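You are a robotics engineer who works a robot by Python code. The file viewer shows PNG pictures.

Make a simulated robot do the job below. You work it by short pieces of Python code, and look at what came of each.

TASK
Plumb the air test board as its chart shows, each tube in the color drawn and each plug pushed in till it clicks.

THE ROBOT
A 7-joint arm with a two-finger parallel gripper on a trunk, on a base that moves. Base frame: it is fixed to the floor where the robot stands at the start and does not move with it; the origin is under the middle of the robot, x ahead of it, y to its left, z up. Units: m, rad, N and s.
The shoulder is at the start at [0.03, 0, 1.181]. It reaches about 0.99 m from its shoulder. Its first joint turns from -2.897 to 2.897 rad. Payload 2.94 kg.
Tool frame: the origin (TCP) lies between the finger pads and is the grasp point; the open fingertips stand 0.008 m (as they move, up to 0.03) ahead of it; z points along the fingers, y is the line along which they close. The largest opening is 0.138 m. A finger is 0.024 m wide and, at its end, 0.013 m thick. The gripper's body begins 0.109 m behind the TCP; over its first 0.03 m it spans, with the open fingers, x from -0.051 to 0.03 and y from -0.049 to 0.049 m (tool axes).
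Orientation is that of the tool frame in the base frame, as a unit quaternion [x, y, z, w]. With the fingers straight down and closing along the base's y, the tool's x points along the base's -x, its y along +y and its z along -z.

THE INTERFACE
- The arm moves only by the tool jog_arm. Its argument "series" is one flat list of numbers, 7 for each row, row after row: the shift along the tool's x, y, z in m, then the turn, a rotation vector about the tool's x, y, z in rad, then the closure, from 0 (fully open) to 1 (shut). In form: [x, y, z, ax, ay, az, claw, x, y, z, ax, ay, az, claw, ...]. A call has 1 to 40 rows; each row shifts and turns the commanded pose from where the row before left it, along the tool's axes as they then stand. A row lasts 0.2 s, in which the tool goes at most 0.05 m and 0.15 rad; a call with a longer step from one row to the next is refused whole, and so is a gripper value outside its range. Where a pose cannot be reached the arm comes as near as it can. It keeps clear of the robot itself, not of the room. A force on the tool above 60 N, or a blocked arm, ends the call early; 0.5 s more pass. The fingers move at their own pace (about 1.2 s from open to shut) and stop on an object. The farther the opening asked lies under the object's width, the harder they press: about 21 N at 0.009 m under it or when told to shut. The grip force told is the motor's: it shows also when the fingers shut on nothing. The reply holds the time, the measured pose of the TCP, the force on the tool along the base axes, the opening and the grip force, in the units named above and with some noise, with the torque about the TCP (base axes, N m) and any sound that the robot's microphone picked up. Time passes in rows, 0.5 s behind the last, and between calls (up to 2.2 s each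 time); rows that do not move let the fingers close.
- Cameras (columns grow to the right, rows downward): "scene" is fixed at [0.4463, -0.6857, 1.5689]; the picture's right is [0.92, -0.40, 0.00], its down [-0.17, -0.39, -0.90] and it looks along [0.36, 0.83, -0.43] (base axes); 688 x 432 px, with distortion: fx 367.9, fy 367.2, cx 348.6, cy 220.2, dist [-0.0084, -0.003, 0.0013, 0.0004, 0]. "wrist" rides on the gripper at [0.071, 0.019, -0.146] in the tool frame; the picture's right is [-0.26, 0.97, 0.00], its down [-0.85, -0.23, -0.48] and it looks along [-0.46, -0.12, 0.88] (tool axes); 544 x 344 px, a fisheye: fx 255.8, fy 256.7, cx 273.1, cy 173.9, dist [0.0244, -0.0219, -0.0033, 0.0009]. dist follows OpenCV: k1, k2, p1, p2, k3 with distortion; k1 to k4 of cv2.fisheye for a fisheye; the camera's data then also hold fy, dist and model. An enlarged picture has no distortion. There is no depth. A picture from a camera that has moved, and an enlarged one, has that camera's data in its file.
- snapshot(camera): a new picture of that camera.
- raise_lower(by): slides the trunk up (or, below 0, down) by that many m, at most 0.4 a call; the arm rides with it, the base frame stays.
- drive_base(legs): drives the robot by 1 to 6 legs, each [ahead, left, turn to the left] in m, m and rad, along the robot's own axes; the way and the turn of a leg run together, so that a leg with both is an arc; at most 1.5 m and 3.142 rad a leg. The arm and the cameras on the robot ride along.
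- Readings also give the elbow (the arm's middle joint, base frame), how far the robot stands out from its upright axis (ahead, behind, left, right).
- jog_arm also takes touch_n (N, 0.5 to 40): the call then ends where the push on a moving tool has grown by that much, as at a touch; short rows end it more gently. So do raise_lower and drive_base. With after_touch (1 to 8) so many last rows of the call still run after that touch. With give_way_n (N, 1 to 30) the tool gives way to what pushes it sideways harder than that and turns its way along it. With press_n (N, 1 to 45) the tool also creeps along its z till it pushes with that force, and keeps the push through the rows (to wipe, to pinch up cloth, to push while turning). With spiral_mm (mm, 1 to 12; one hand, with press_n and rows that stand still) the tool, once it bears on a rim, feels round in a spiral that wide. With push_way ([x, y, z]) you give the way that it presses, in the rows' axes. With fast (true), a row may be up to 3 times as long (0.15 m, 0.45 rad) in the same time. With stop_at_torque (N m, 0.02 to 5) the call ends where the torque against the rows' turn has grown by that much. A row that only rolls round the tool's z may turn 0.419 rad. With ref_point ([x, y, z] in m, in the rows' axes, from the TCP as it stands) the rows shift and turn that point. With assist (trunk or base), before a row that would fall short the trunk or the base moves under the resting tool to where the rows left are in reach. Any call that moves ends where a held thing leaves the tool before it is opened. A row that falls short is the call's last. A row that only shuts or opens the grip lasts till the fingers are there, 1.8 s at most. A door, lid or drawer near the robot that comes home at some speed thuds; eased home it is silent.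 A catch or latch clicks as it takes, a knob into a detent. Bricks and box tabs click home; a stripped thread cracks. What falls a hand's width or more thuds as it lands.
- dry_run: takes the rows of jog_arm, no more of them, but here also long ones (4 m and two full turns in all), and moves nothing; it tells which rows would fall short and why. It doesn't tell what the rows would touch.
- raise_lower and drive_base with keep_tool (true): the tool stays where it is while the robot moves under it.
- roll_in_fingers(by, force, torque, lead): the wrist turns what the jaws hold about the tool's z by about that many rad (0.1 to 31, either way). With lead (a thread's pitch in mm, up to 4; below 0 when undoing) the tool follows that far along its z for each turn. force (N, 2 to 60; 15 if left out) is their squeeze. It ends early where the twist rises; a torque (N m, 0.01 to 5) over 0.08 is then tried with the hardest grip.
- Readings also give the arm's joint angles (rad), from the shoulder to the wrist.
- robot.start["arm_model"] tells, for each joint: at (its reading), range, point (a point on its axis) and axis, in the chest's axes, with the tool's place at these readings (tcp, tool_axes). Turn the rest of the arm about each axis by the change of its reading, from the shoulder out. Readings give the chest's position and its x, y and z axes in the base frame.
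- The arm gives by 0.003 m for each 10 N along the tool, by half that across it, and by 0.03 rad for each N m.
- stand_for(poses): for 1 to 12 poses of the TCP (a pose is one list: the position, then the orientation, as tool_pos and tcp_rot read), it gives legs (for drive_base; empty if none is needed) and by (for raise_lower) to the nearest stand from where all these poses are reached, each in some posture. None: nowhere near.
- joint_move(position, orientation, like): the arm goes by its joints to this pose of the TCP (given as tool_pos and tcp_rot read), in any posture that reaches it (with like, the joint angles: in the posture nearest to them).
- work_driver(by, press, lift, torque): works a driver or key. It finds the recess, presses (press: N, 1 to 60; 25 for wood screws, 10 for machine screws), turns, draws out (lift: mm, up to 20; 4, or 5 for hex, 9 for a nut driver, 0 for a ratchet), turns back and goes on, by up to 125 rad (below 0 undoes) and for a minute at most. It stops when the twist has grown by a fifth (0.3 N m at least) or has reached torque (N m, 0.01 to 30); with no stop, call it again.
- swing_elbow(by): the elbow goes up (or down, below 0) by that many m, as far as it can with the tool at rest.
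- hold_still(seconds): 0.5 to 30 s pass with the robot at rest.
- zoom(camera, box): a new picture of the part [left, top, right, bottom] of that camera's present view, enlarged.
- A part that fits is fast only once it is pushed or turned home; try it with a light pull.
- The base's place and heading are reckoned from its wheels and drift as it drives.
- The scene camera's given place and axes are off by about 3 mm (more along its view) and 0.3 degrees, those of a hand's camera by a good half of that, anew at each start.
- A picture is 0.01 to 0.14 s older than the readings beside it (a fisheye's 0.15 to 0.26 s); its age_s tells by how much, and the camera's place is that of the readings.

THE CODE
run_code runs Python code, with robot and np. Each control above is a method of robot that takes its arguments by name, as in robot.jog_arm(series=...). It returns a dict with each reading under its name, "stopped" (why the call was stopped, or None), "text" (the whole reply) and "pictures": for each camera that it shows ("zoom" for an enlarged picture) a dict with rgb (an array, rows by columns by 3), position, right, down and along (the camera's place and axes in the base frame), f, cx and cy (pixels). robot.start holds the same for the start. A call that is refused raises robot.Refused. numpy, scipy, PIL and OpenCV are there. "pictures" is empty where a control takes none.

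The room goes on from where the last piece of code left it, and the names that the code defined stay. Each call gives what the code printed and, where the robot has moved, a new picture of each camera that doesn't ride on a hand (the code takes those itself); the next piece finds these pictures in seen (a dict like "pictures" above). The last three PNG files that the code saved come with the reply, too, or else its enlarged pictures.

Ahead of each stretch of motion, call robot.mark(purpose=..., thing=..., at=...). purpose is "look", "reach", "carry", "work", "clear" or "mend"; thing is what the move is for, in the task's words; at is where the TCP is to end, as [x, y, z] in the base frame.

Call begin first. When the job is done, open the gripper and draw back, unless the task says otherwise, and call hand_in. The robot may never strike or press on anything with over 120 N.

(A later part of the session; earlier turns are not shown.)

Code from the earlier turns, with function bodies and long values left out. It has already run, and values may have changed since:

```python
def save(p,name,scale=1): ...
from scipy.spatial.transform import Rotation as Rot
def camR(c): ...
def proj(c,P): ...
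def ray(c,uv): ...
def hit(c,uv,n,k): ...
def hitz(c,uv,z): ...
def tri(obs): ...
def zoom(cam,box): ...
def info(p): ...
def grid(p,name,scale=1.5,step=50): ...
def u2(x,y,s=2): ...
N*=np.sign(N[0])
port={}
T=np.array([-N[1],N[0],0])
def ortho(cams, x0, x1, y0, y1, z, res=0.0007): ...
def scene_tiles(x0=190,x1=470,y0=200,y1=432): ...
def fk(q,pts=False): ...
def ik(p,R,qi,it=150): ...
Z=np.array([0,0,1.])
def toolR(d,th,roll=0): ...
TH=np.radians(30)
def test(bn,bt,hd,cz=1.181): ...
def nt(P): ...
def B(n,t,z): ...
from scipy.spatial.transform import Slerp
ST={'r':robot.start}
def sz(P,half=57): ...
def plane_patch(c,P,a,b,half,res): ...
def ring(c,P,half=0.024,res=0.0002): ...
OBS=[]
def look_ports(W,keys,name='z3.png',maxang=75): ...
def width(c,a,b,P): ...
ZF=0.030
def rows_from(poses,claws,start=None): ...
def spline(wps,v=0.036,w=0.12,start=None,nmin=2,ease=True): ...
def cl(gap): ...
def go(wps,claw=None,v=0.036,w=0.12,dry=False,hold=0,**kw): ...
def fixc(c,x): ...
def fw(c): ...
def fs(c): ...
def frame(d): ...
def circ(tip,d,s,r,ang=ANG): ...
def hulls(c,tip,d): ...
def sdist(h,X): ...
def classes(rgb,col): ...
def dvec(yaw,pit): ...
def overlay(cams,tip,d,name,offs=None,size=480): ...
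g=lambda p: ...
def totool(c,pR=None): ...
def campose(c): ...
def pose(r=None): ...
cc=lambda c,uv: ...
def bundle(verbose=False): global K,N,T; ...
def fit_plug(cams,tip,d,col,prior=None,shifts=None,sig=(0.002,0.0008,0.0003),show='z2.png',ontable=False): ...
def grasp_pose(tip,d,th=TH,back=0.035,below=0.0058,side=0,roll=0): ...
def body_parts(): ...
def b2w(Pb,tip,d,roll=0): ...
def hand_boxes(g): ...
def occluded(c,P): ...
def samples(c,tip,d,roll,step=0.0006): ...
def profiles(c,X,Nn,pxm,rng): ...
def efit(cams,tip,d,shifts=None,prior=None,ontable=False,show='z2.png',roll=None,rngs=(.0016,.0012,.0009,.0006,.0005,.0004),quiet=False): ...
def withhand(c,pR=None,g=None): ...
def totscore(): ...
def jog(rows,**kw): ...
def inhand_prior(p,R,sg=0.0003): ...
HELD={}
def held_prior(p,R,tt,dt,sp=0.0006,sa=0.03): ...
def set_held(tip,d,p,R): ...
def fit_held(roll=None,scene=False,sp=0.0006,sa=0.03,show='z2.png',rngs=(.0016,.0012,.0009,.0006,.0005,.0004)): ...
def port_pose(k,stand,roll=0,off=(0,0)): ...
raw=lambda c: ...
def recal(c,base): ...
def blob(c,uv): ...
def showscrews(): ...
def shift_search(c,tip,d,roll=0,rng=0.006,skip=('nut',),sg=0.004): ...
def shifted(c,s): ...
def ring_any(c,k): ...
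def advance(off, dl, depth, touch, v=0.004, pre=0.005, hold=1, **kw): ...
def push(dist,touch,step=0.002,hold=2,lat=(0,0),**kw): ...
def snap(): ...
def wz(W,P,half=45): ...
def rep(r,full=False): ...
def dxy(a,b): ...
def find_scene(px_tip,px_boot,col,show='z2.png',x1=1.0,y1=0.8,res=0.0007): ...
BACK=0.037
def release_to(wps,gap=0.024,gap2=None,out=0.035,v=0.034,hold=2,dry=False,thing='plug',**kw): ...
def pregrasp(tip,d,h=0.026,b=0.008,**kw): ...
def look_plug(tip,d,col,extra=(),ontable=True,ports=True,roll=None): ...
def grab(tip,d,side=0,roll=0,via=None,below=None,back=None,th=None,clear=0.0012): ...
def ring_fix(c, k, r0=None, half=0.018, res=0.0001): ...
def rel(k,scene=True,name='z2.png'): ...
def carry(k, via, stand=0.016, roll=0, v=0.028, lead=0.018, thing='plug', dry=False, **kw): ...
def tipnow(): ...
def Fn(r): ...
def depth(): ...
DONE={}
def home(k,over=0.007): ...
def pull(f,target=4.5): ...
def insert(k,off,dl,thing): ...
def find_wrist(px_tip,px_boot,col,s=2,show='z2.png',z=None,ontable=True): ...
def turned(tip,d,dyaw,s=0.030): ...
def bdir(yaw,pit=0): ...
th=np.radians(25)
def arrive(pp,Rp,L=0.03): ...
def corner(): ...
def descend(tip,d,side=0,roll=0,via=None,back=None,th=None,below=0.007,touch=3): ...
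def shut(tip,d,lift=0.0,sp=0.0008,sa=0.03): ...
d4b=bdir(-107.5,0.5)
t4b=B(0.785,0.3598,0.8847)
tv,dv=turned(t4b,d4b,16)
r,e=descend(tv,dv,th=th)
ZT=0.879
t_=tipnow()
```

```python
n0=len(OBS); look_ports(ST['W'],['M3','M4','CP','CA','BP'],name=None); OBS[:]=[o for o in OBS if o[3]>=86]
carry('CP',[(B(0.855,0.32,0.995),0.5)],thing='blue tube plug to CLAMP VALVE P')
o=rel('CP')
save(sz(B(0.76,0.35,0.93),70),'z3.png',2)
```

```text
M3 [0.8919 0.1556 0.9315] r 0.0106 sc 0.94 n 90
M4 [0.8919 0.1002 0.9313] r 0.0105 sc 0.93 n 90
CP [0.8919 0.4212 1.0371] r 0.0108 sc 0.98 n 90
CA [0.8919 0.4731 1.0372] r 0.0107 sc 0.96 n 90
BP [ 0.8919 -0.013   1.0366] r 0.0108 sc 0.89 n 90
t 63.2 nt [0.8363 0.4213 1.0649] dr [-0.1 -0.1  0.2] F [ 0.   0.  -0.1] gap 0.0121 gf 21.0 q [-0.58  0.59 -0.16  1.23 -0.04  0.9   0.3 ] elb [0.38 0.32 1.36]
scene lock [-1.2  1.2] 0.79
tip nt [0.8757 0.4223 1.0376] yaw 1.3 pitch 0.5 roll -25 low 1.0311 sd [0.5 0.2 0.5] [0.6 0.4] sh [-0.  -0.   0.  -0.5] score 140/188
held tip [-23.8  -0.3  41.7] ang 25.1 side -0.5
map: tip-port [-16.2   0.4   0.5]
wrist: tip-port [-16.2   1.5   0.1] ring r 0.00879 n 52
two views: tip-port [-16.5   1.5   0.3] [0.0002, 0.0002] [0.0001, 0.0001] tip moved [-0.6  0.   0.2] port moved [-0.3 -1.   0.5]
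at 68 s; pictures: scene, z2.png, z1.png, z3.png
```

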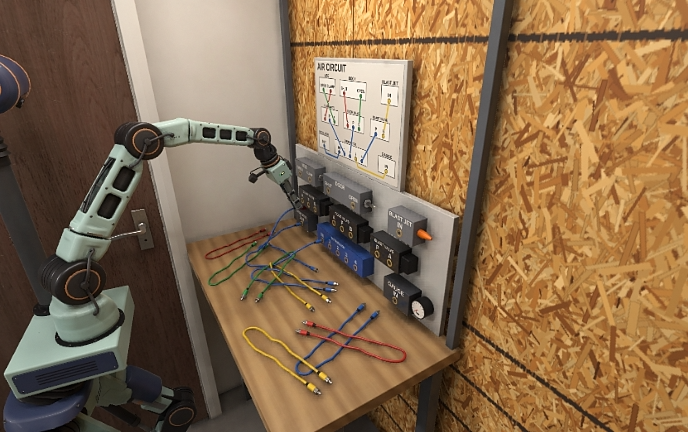

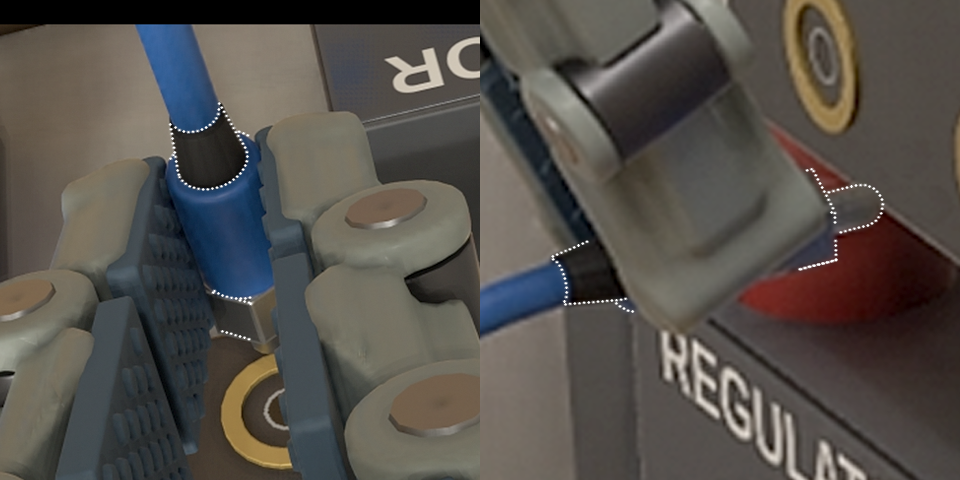

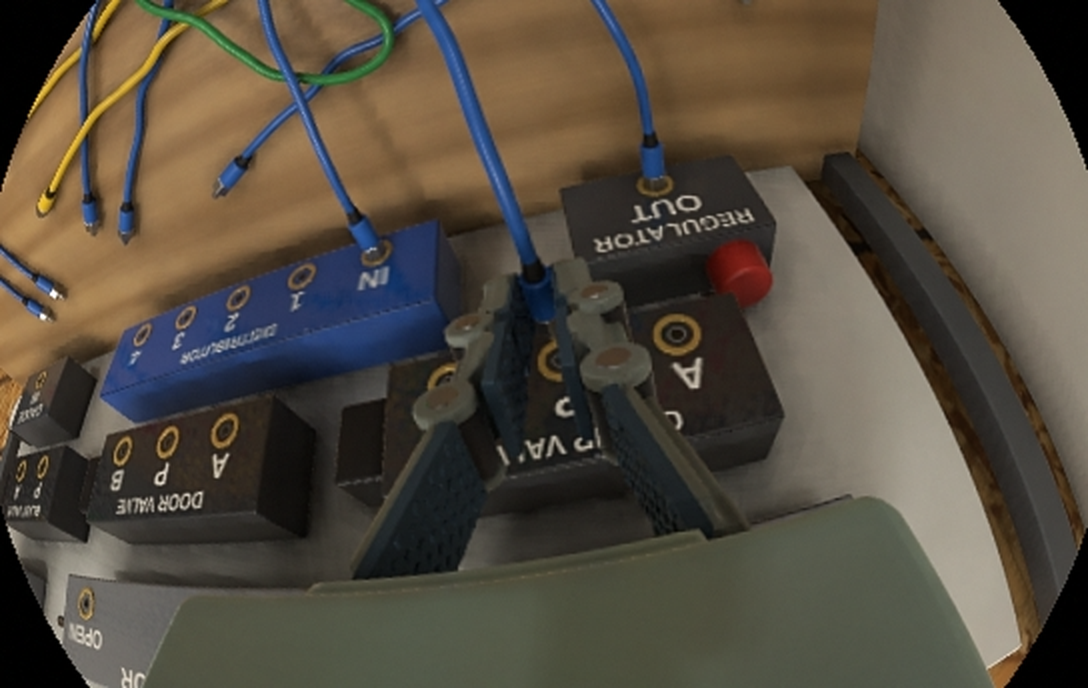

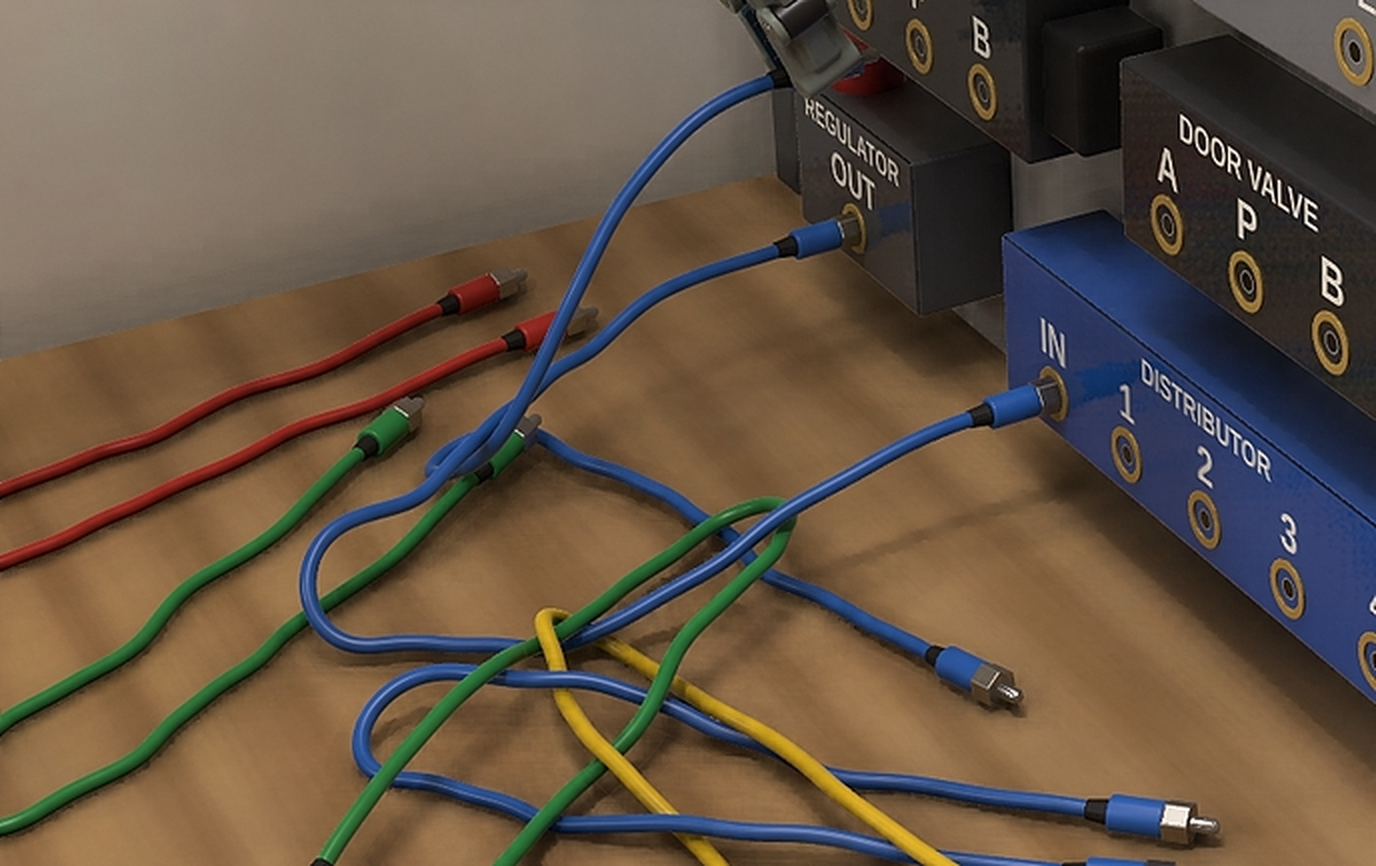

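```python
insert('CP',(-0.0165,0.0014,0.0003),o['d'],'blue tube plug into CLAMP VALVE P')
save(ST['W'],'z2.png',2)
```

```text
t 72.4 nt [0.8572 0.4211 1.0652] dr [-0.1  0.9 -0.5] F [ 0.4 -0.1 -0.1] gap 0.0121 gf 20.9 q [-0.57  0.66 -0.16  1.1  -0.03  0.96  0.31] elb [0.41 0.32 1.34]
   > stopped in row 8: the force on the tool changed by as much as was asked; the commanded pose now lies on the ro
tip-port [4.1 0.3 0.1] moment [-0.0187 -0.0579  0.    ]
t 73.7 nt [0.8639 0.4222 1.0648] dr [-1.3  2.  -1.7] F [-11.5  -0.8  -0.3] gap 0.0121 gf 20.8 q [-0.55  0.71 -0.16  1.03 -0.02  1.01  0.3 ] elb [0.42 0.32 1.33]
   > heard: snap
tip-port [10.4  1.4 -0.9] moment [-0.0409  0.2689 -0.05  ]
t 74.8 nt [0.8638 0.4212 1.064 ] dr [1.1 0.2 0.2] F [ 2.7  1.2 -0.2] gap 0.0121 gf 21.2 q [-0.56  0.68 -0.16  1.08 -0.03  0.96  0.31] elb [0.41 0.32 1.34]
tip-port [10.9  0.3 -0.8]
done CP (0.010913141378570461, 2.703513043848433)
at 75 s; pictures: scene, z1.png, z2.png
```

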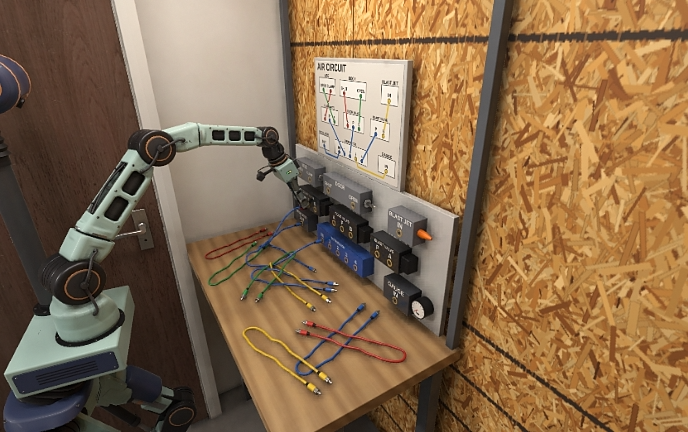

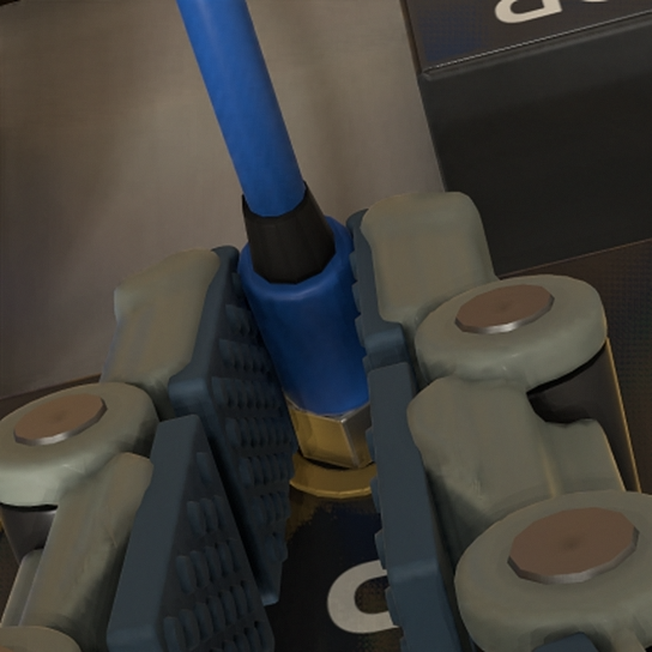

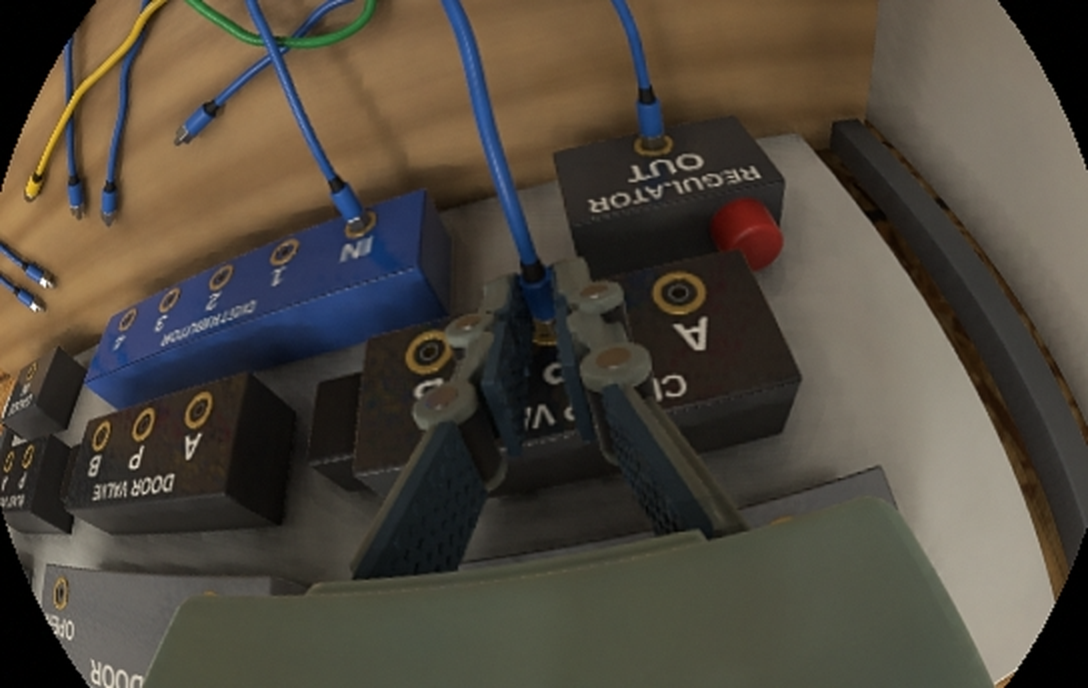

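```python
def pull(f,target=6.0):
    p,R=pose(); dist=(f[0]-target)/2050; s=R.T@(N*dist)/2
    r=jog([[*s,0,0,0,1.0]]*2+[[0,0,0,0,0,0,1.0]]*2); print('tip-port',(depth()*1000).round(1)); return r
t4a,d4a,w4a=find_wrist((176,143),(220,100),'b',show=None)
dy=max(0,-60-np.degrees(np.arctan2(d4a@T,d4a@N))); print('dy',dy)
th=np.radians(27); tv,dv=turned(t4a,d4a,dy)
pp,Rp,pg=pregrasp(tv,dv,th=th,b=0.011)
robot.mark(purpose='reach',thing='blue tube, second plug',at=list(pg))
def Rmid(Rp,f): return Slerp([0,1],Rot.from_matrix([pose()[1],Rp]))(f).as_matrix()
release_to([(B(0.83,0.30,1.06),Rmid(Rp,0.55))]+arrive(pp,Rp),gap2=0.029)
t4a,d4a=look_plug(t4a,d4a,'b',[w4a])
```

```text
tip [0.7684 0.3273 0.8852] nt [0.8081 0.2108 0.8852] yaw(board) -78.2 pitch -1.7 low 0.8790 sd [0.8 1.7 1.5] [1.3 3.9] ex [-0.   -0.   -0.25] cost 3
tip nt [0.8081 0.2111 0.8851] yaw -78.2 pitch -0.1 roll 29 low 0.8789 sd [0.3 0.5 0.7] [0.3 0.8] sh [-0. -0.] score 199/287
dy 18.165606534959963
t 78.3 nt [0.7879 0.2573 0.9375] dr [ 2.  -1.  -1.3] F [-0.3 -0.2 -0.6] gap 0.0291 gf 0.1 q [-0.74  0.74 -0.53  1.45 -0.12  0.87  1.33] elb [0.41 0.36 1.32]
tip [0.7678 0.3256 0.8852] nt [0.8073 0.2093 0.8852] yaw(board) -78.0 pitch -0.8 low 0.8788 sd [0.9 1.6 1.3] [0.9 3.2] ex [-0.02  0.   -0.36  1.61  0.73 -0.33] cost 8
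tip nt [0.8074 0.2096 0.8851] yaw -78.1 pitch 0.4 roll 29 low 0.8786 sd [0.3 0.5 0.5] [0.2 0.5] sh [-0.  -0.  -0.2  0.4] score 388/528
at 78 s; pictures: scene, z1.png, z2.png
```

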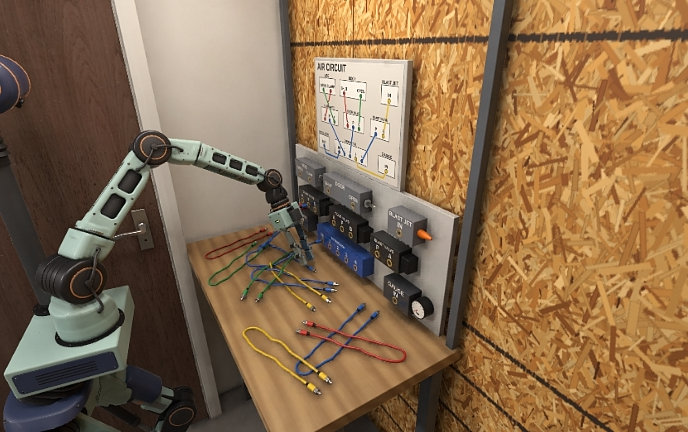

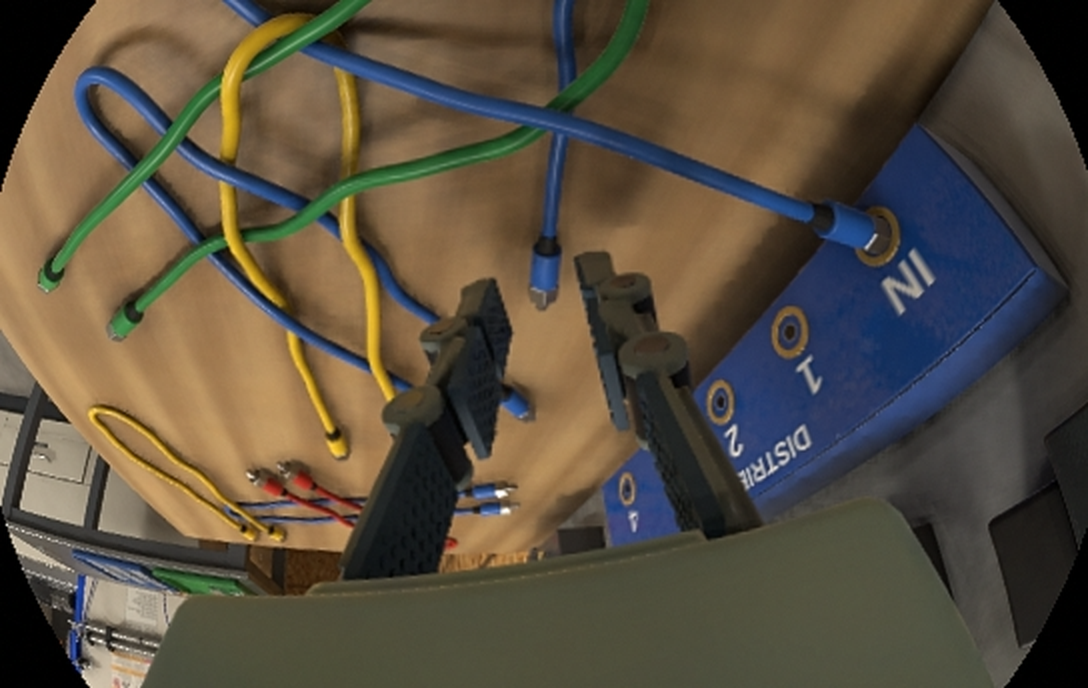

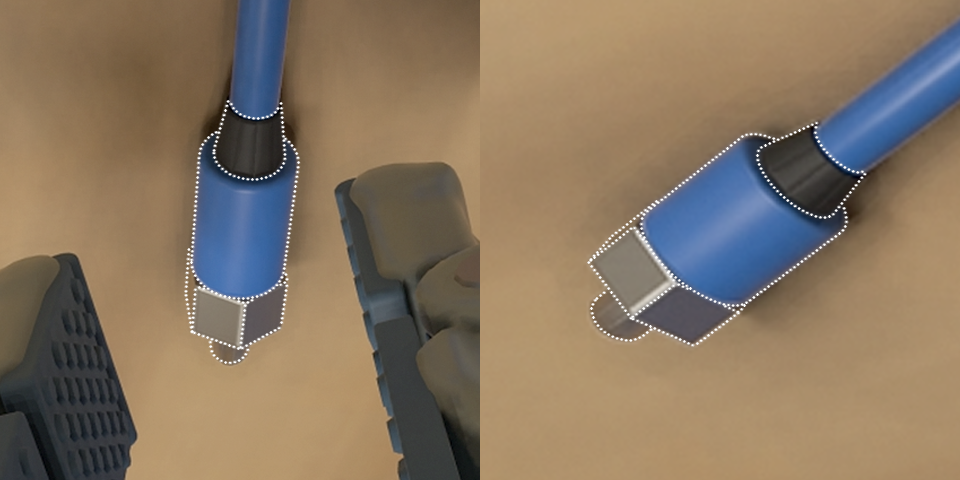

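```python
def yawof(d): return np.degrees(np.arctan2(d@T,d@N))
def take(tip,d,dy=0,th=None,**kw):
    tv,dv=turned(tip,d,dy); r,e=descend(tv,dv,th=th,**kw)
    if e>0.0045: print('STOPPED HIGH'); return False
    r=shut(tv,dv,lift=0.0005 if r['stopped'] else 0,sp=0.0015 if dy else 0.001); ok=0.011<r['finger_gap']<0.0148
    if not ok: print('GAP?')
    return ok
def good_ports(keys):
    look_ports(ST['W'],keys,name=None); OBS[:]=[o for o in OBS if o[3]>=86]
good_ports(['M1','M2','M4'])
if take(t4a,d4a,14,th):
    t_=tipnow(); carry('M1',[(t_+Z*0.02+N*0.008+T*0.006,0.2)],v=0.025,thing='blue tube plug to DISTRIBUTOR 1')
    o=rel('M1')
```

```text
M1 [0.8919 0.2638 0.9308] r 0.0106 sc 0.95 n 90
M2 [0.8919 0.2083 0.9307] r 0.0106 sc 0.94 n 90
M4 [0.8919 0.0972 0.9304] r 0.0106 sc 0.92 n 90
t 80.8 nt [0.7984 0.2499 0.9116] dr [ 2.8 -1.6 -0.6] F [ 0.2 -0.1  0.5] gap 0.0291 gf 0.0 q [-0.71  0.83 -0.53  1.39 -0.1   0.88  1.38] elb [0.42 0.37 1.31]
   > stopped in row 9: the force on the tool changed by as much as was asked; the commanded pose now lies on the ro
corner z 0.8794 err [ 0.1 -2.4  2.2]
t 81.6 nt [0.7969 0.251  0.912 ] dr [ 1.5 -1.8  0.1] F [-0.4  0.4  0.5] gap 0.013 gf 20.5 q [-0.72  0.83 -0.53  1.4  -0.1   0.88  1.38] elb [0.43 0.37 1.31]
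held tip [-25.6  -1.5  43.5] ang 27.0 side -0.3
tip nt [0.815  0.2121 0.8858] yaw -65.4 pitch 1.0 roll 43 low 0.8789 sd [0.5 0.9 0.8] [1. 1.] sh [-0.  0.] score 80/107
held tip [-26.   -0.8  43. ] ang 26.4 side -1.7
t 84.9 nt [0.8335 0.2662 0.9594] dr [-0.5 -0.  -1.1] F [-0.   0.5 -0.3] gap 0.013 gf 21.1 q [-0.18  0.58  0.04  1.57 -0.07  0.54  0.09] elb [0.4  0.24 1.37]
scene lock [0.4 2.6] 0.89
tip nt [0.8757 0.2659 0.9319] yaw -1.2 pitch -1.0 roll 29 low 0.9259 sd [0.6 0.2 0.5] [0.7 0.6] sh [-0.  -0.   0.4 -0.3] score 137/190
held tip [-25.6  -1.4  43.4] ang 27.4 side -2.6
map: tip-port [-16.2  -0.7  -0.1]
wrist: tip-port [-16.2  -0.2  -0.1] ring r 0.00881 n 51
two views: tip-port [-15.3  -0.4  -1. ] [0.0003, 0.0003] [0.0001, 0.0001] tip moved [ 0.7 -0.1 -0.8] port moved [-0.2 -0.4  0.1]
at 87 s; pictures: scene, z2.png, z3.png, z1.png
```

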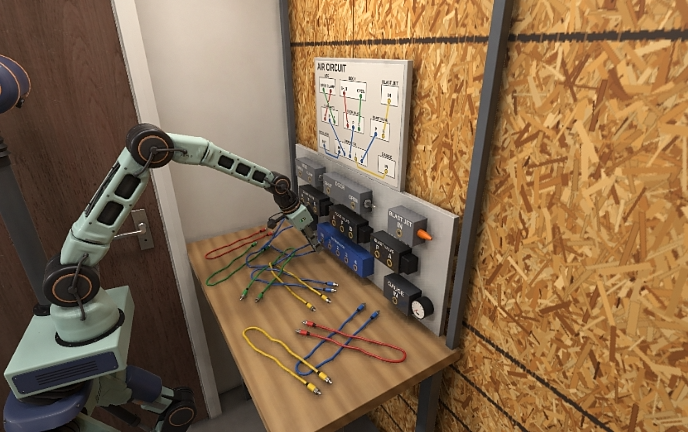

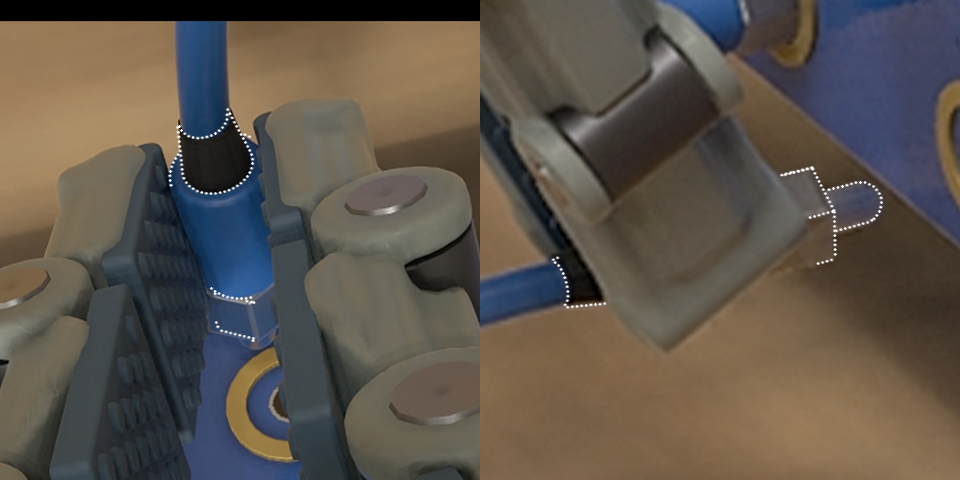

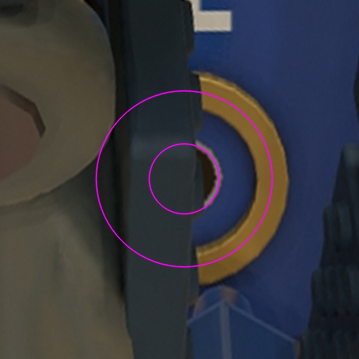

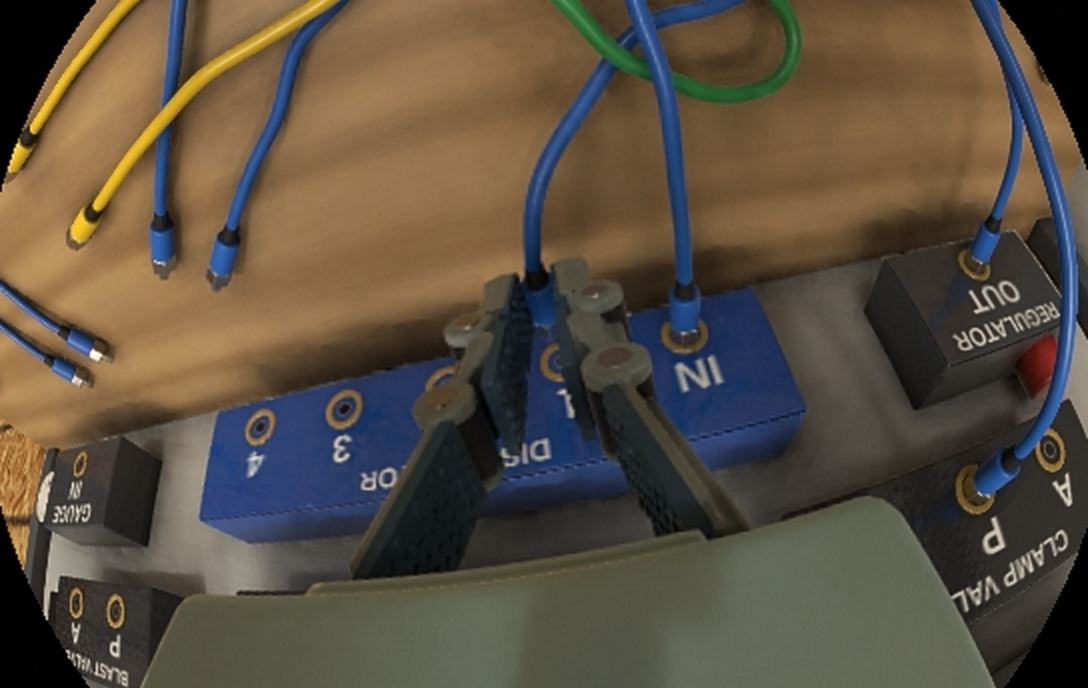

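```python
dd=o['d'].copy(); dd[1]=0
insert('M1',(-0.0155,-0.0002,-0.0007),dd,'blue tube plug into DISTRIBUTOR 1')
tiles=scene_tiles(); ortho([fs(t) for t in tiles],0.35,1.0,-0.3,0.8,0.885).save('z2.png'); save(ST['W'],'z3.png',2)
```

```text
t 90.6 nt [0.8533 0.2665 0.9589] dr [ 0.4 -0.3  0.1] F [-0.2  0.4 -0.3] gap 0.0123 gf 20.9 q [-0.18  0.62  0.04  1.5  -0.07  0.55  0.09] elb [0.41 0.24 1.35]
   > stopped in row 8: the force on the tool changed by as much as was asked; the commanded pose now lies on the ro
tip-port [ 4.7  0.2 -0.7] moment [ 0.0128  0.0183 -0.03  ]
t 94.8 nt [0.8584 0.2655 0.9567] dr [-0.6  0.8  1. ] F [-14.1   0.7  -1.1] gap 0.0123 gf 20.6 q [-0.18  0.65  0.04  1.46 -0.07  0.58  0.09] elb [0.42 0.24 1.35]
tip-port [ 9.5 -1.  -3.3] moment [-0.0149  0.3763 -0.05  ]
NO SNAP
at 95 s; pictures: scene, z1.png, z2.png, z3.png
```

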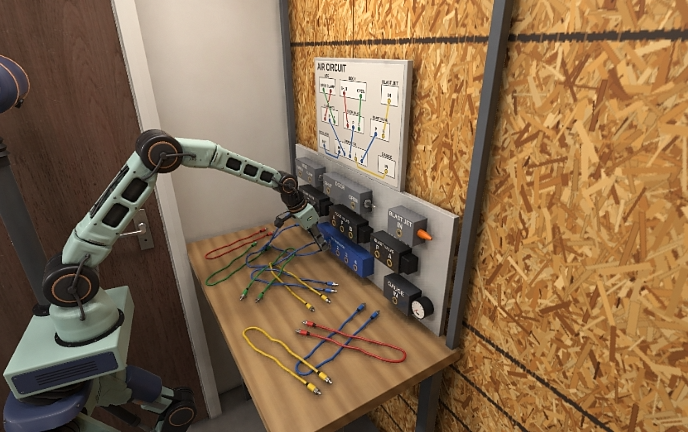

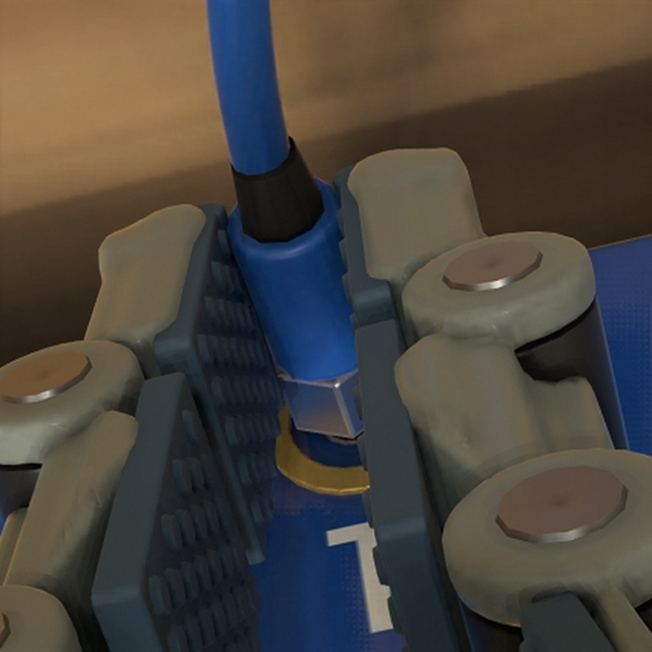

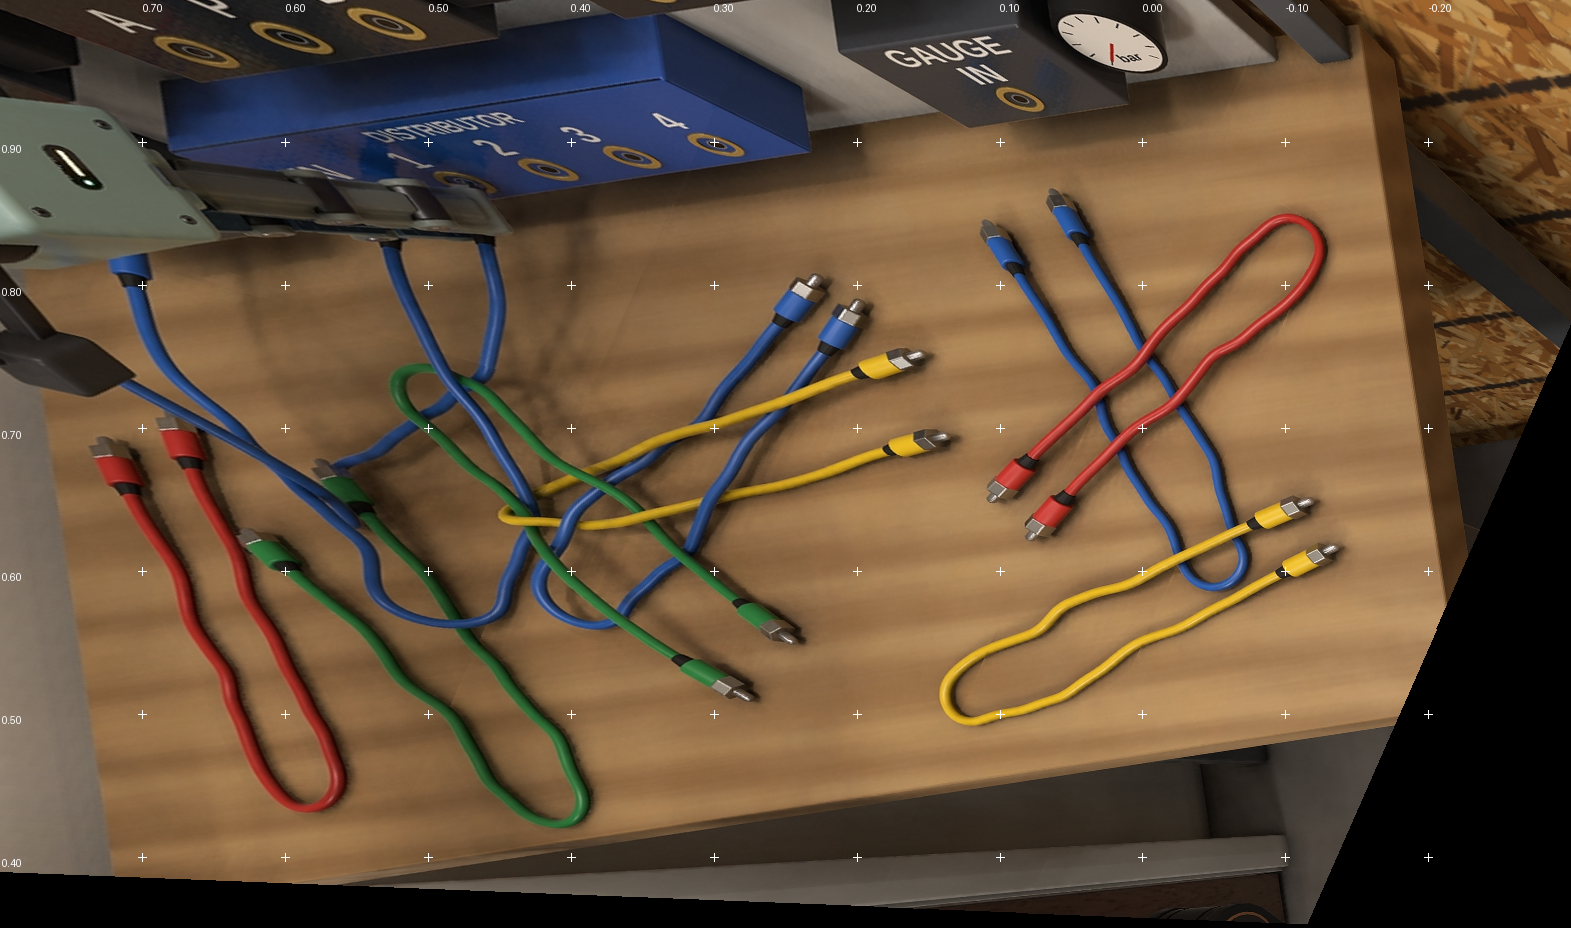

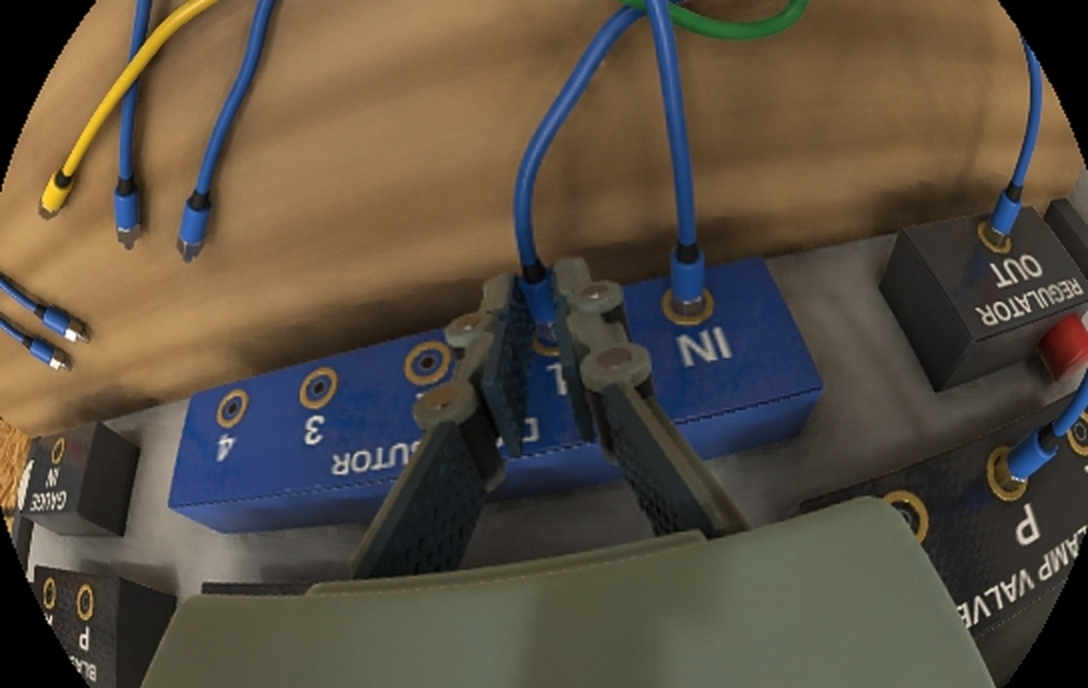

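```python
def state(k):
    p,R=pose(); best=None
    w=withhand(fw(wz(ST['W'],p+R@(HELD['t']-HELD['d']*.02),45)),(p,R)); s=withhand(fs(sz(port[k]-N*.02,25)),(p,R))
    for da_ in (0,-5,-10,5):
        dl=Rot.from_rotvec([0,np.radians(da_),0]).apply(HELD['d']); tl=HELD['t']-HELD['d']*.032+dl*.032
        tip,d=efit([w],p+R@tl,R@dl,roll=HELD.get('roll'),prior=held_prior(p,R,tl,dl,0.002,0.1),shifts=[.00005],show=None,rngs=(.002,.0014,.001,.0008,.0006,.0005,.0004),quiet=True); x,D,e=ST['fit']
        sc=sum((a[4]*np.exp(-0.5*(b/0.00015)**2)).sum() for a,b in zip(D,e)); print(da_,round(sc),nt(tip),'pitch %.1f yaw %.1f'%(np.degrees(np.arcsin(d[2])),yawof(d)))
        if best is None or sc>best[0]: best=(sc,tip,d,x[5])
    _,tip,d,rl=best; s0,q=shift_search(s,tip,d,skip=('nip',)); print('scene',s0/s['f']*1.3*1000,q)
    tip,d=efit([w,shifted(s,s0)],tip,d,roll=rl,shifts=[.00005,.001],prior=held_prior(p,R,R.T@(tip-p),R.T@d,0.002,0.1),rngs=(.0008,.0006,.0005,.0004)); save(s,'z3.png',1.5)
    print('tip-port',(nt(tip-port[k])*1000).round(1),'in tool',(R.T@(tip-p)*1000).round(1),R.T@d); return tip,d
tip,d=state('M1')
```

```text
0 34 [0.9002 0.2661 0.9303] pitch 0.9 yaw 0.9
-5 60 [0.8997 0.2661 0.9315] pitch 5.3 yaw 0.9
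-10 60 [0.8996 0.2663 0.932 ] pitch 6.0 yaw 1.2
5 32 [0.8999 0.2659 0.9282] pitch -2.5 yaw 0.6
scene [-1.2069 -0.    ] 0.6293410452253139
tip nt [0.8997 0.2661 0.9316] yaw 0.9 pitch 5.5 roll 31 low 0.9217 sd [0.7 0.2 0.6] [0.5 0.5] sh [-0.  -0.   0.3 -0.3] score 113/170
tip-port [ 7.8 -0.4 -0.3] in tool [-25.7  -0.4  40.9] [-0.9331 -0.007   0.3597]
at 95 s; pictures: z2.png, z3.png
```

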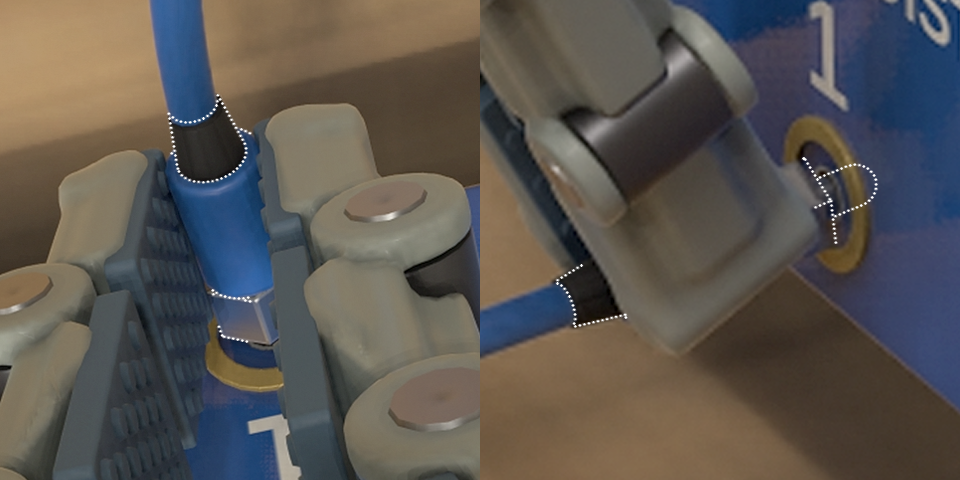

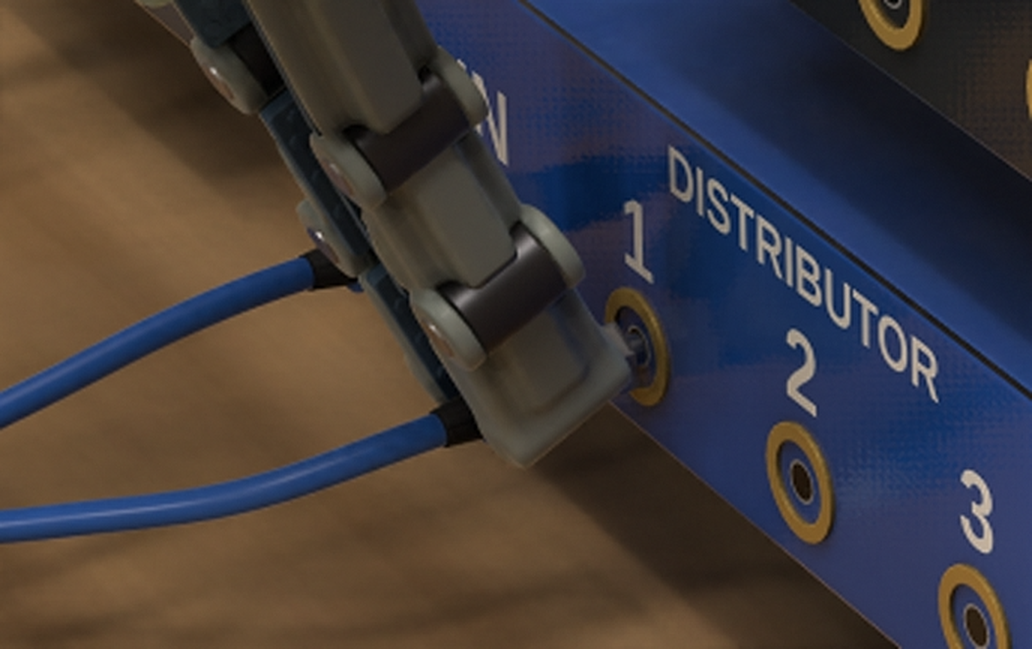

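```python
p,R=pose(); set_held(tip,d,p,R); ST['P0']=port['M1']+N*0.001
robot.mark(purpose='mend',thing='blue tube plug into DISTRIBUTOR 1',at=[float(a) for a in p+N*0.004+Z*0.003])
a=R.T@(Z*0.0035+T*0.0006-N*0.001); b=R.T@(N*0.002)
r=jog([[*(a/2),0,0,0,1]]*2+[[*b,0,0,0,1]]*3+[[0,0,0,0,0,0,1]]*2,touch_n=15); print(depth()*1000)
save(wz(ST['W'],port['M1']-N*0.015,45),'z1.png',1.2); save(sz(port['M1']-N*.02,25),'z3.png',1.2)
```

```text
held tip [-25.7  -0.4  40.9] ang 21.1 side -0.4
t 96.9 nt [0.8632 0.2668 0.9608] dr [0.  0.8 1.2] F [-15.1  -0.7   0.4] gap 0.0123 gf 21.1 q [-0.19  0.66  0.04  1.43 -0.08  0.6   0.09] elb [0.42 0.24 1.35]
   > heard: snap
[11.5719  0.7291  3.6954]
at 97 s; pictures: scene, z1.png, z3.png
```

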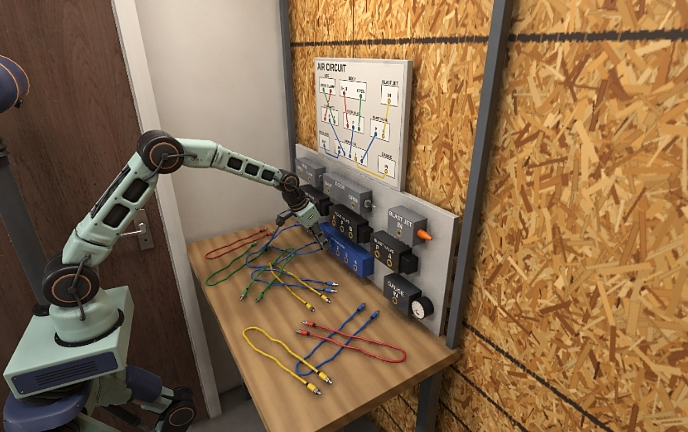

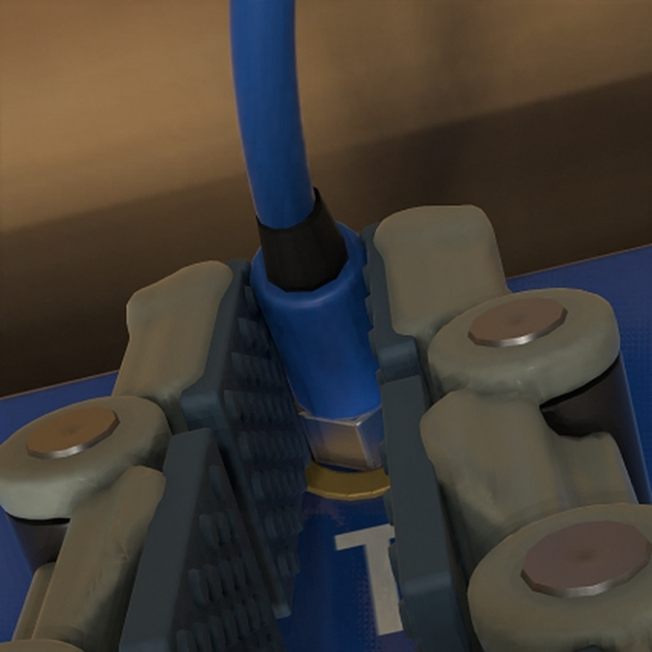

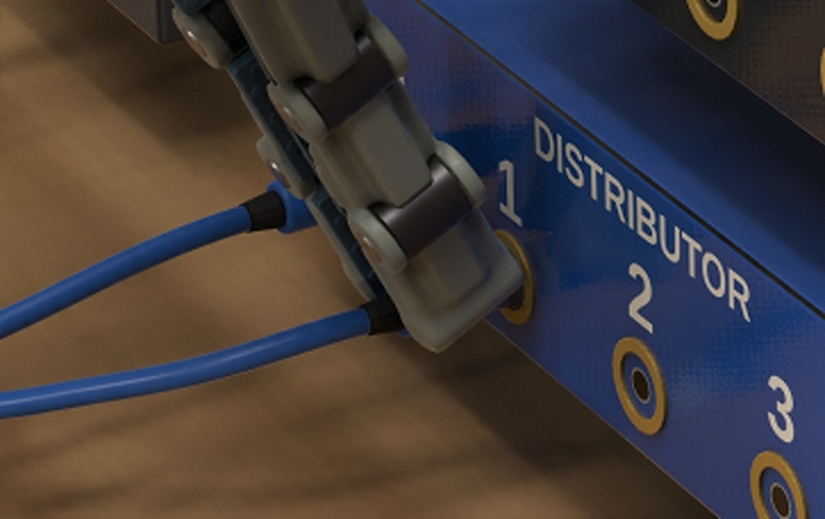

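```python
def home(k,over=0.008):
    dp=depth(); f=Fn(ST['r']); r=push(0.0103-dp[0]+over+f[0]/2000,28,step=0.003,lat=(0,0))
    if 'snap' not in r['text'] and 'click' not in r['text']: print('NO SNAP'); return False
    r=pull(Fn(r)); f=Fn(r)
    DONE[k]=(float(depth()[0]),float(f[0])); print('done',k,DONE[k]); return True
robot.mark(purpose='work',thing='blue tube plug in DISTRIBUTOR 1',at=[float(a) for a in pose()[0]])
r=pull(Fn(ST['r'])); DONE['M1']=(depth()[0],Fn(r)[0]); DONE['RO']=(0.012,3.6)
bundle()
t2a,d2a,w2a=find_wrist((187,252),(203,188),'b',show='z3.png')
```

```text
t 97.8 nt [0.8614 0.266  0.9611] dr [-1.2  0.3 -1.6] F [ 2.7  0.2 -2.8] gap 0.0123 gf 21.1 q [-0.19  0.63  0.04  1.47 -0.08  0.55  0.09] elb [0.42 0.24 1.35]
tip-port [10.3 -0.   5. ]
head 8.43 K 0.8903 rows [0.933  1.0382 1.1434] sd [0.0017 0.0007 0.0008 0.0008 0.0009] 
w [-0.0004  0.0002 -0.0024 -0.0006  0.0009 -0.001 ] [0.0004 0.0006 0.0007 0.0011 0.0014 0.001 ] 
s [-0.0029  0.0005  0.0079  0.0067 -0.0014  0.0022] cost 35.2 266 rms 9e-05 0.0001 V [0.0005 0.0003 0.0004 0.0013 0.0005 0.0007]
tip [0.8055 0.2241 0.8849] nt [0.8296 0.1036 0.8849] yaw(board) -51.0 pitch -3.0 low 0.8789 sd [1.  1.2 1.1] [1.1 2.5] ex [-0.   -0.   -0.31] cost 3
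tip nt [0.8306 0.1035 0.8861] yaw -49.5 pitch 1.2 roll 38 low 0.8791 sd [0.4 0.5 0.5] [0.3 0.5] sh [0. 0.] score 220/275
at 98 s; pictures: scene, z3.png
```

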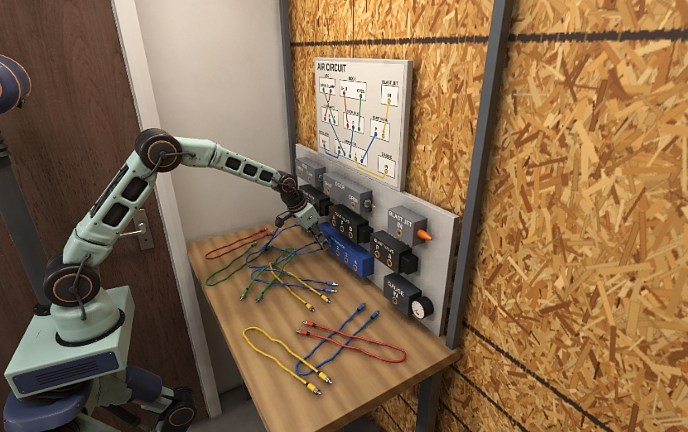

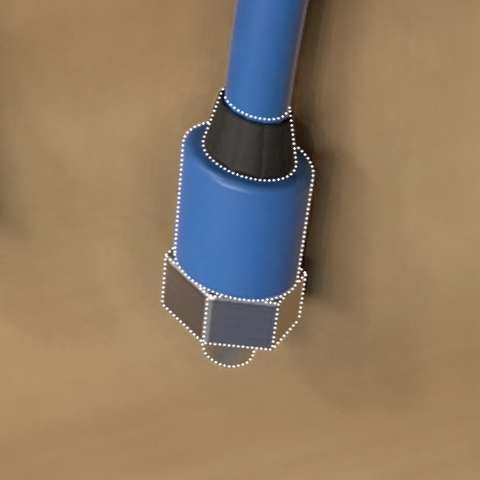

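```python
save(wz(ST['W'],port['M1']-N*0.015,30),'z1.png',1.2)
BACK=0.0355
def shut(tip,d,lift=0.0,sp=0.0008,sa=0.03,back=None):
    p,R=pose(); c=p+R@[.012,0,ZF]; dh=np.r_[d[:2],0]/np.linalg.norm(d[:2]); ea=(tip-c)@d-(back or BACK); s=Z*lift+(dh*ea if abs(ea)>0.0012 else 0); print('axial err %.1f'%(ea*1000))
    rows=[[*(R.T@s),0,0,0,ST['claw']]] if np.linalg.norm(s)>0 else []
    r=jog(rows+[[0,0,0,0,0,0,1.0]]); p,R=pose()
    set_held(tip,d,p,R); HELD['t'][1]=0; HELD['d'][1]=0; HELD['d']/=np.linalg.norm(HELD['d'])
    fit_held(roll=None,sp=sp,sa=sa,rngs=(.0025,.0016,.0012,.0009,.0006,.0005,.0004)); HELD['roll']=ST['fit'][0][5]
    v=HELD['t']-np.array([.012,0,ZF]); print('back %.1f below %.1f'%(1000*v@HELD['d'],1000*v@np.cross([0,1,0],HELD['d'])*-1)); return r
```

```text
at 98 s; pictures: z1.png
```

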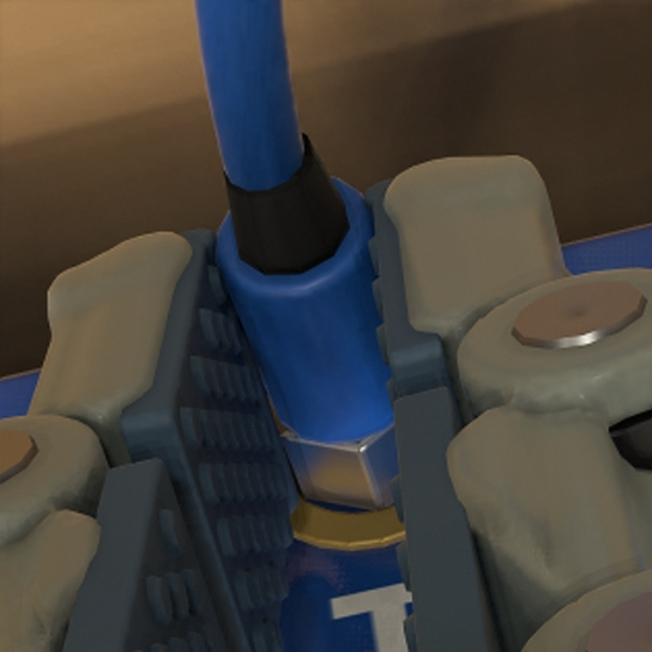

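```python
th=np.radians(27)
pp,Rp,pg=pregrasp(t2a,d2a,th=th,b=0.011)
robot.mark(purpose='reach',thing='middle blue tube plug',at=list(pg))
release_to(arrive(pp,Rp),gap2=0.023)
t2a,d2a=look_plug(t2a,d2a,'b',[w2a])
```

```text
t 101.7 nt [0.7973 0.1416 0.9381] dr [ 1.2 -1.2 -1. ] F [-0.  -0.4 -0.5] gap 0.0227 gf 0.0 q [-0.47  0.65 -0.44  1.58 -0.18  0.64  1.  ] elb [0.41 0.29 1.35]
tip [0.8059 0.2259 0.8848] nt [0.8303 0.1053 0.8848] yaw(board) -50.7 pitch -3.4 low 0.8789 sd [1. 1. 1.] [0.8 2.1] ex [ 0.01 -0.01 -0.31 -1.87 -0.18 -0.31] cost 7
tip nt [0.8315 0.1052 0.886 ] yaw -49.2 pitch 1.1 roll 40 low 0.8791 sd [0.4 0.4 0.5] [0.2 0.4] sh [ 0.  -0.  -0.6  0.4] score 392/483
at 102 s; pictures: scene, z1.png, z2.png
```

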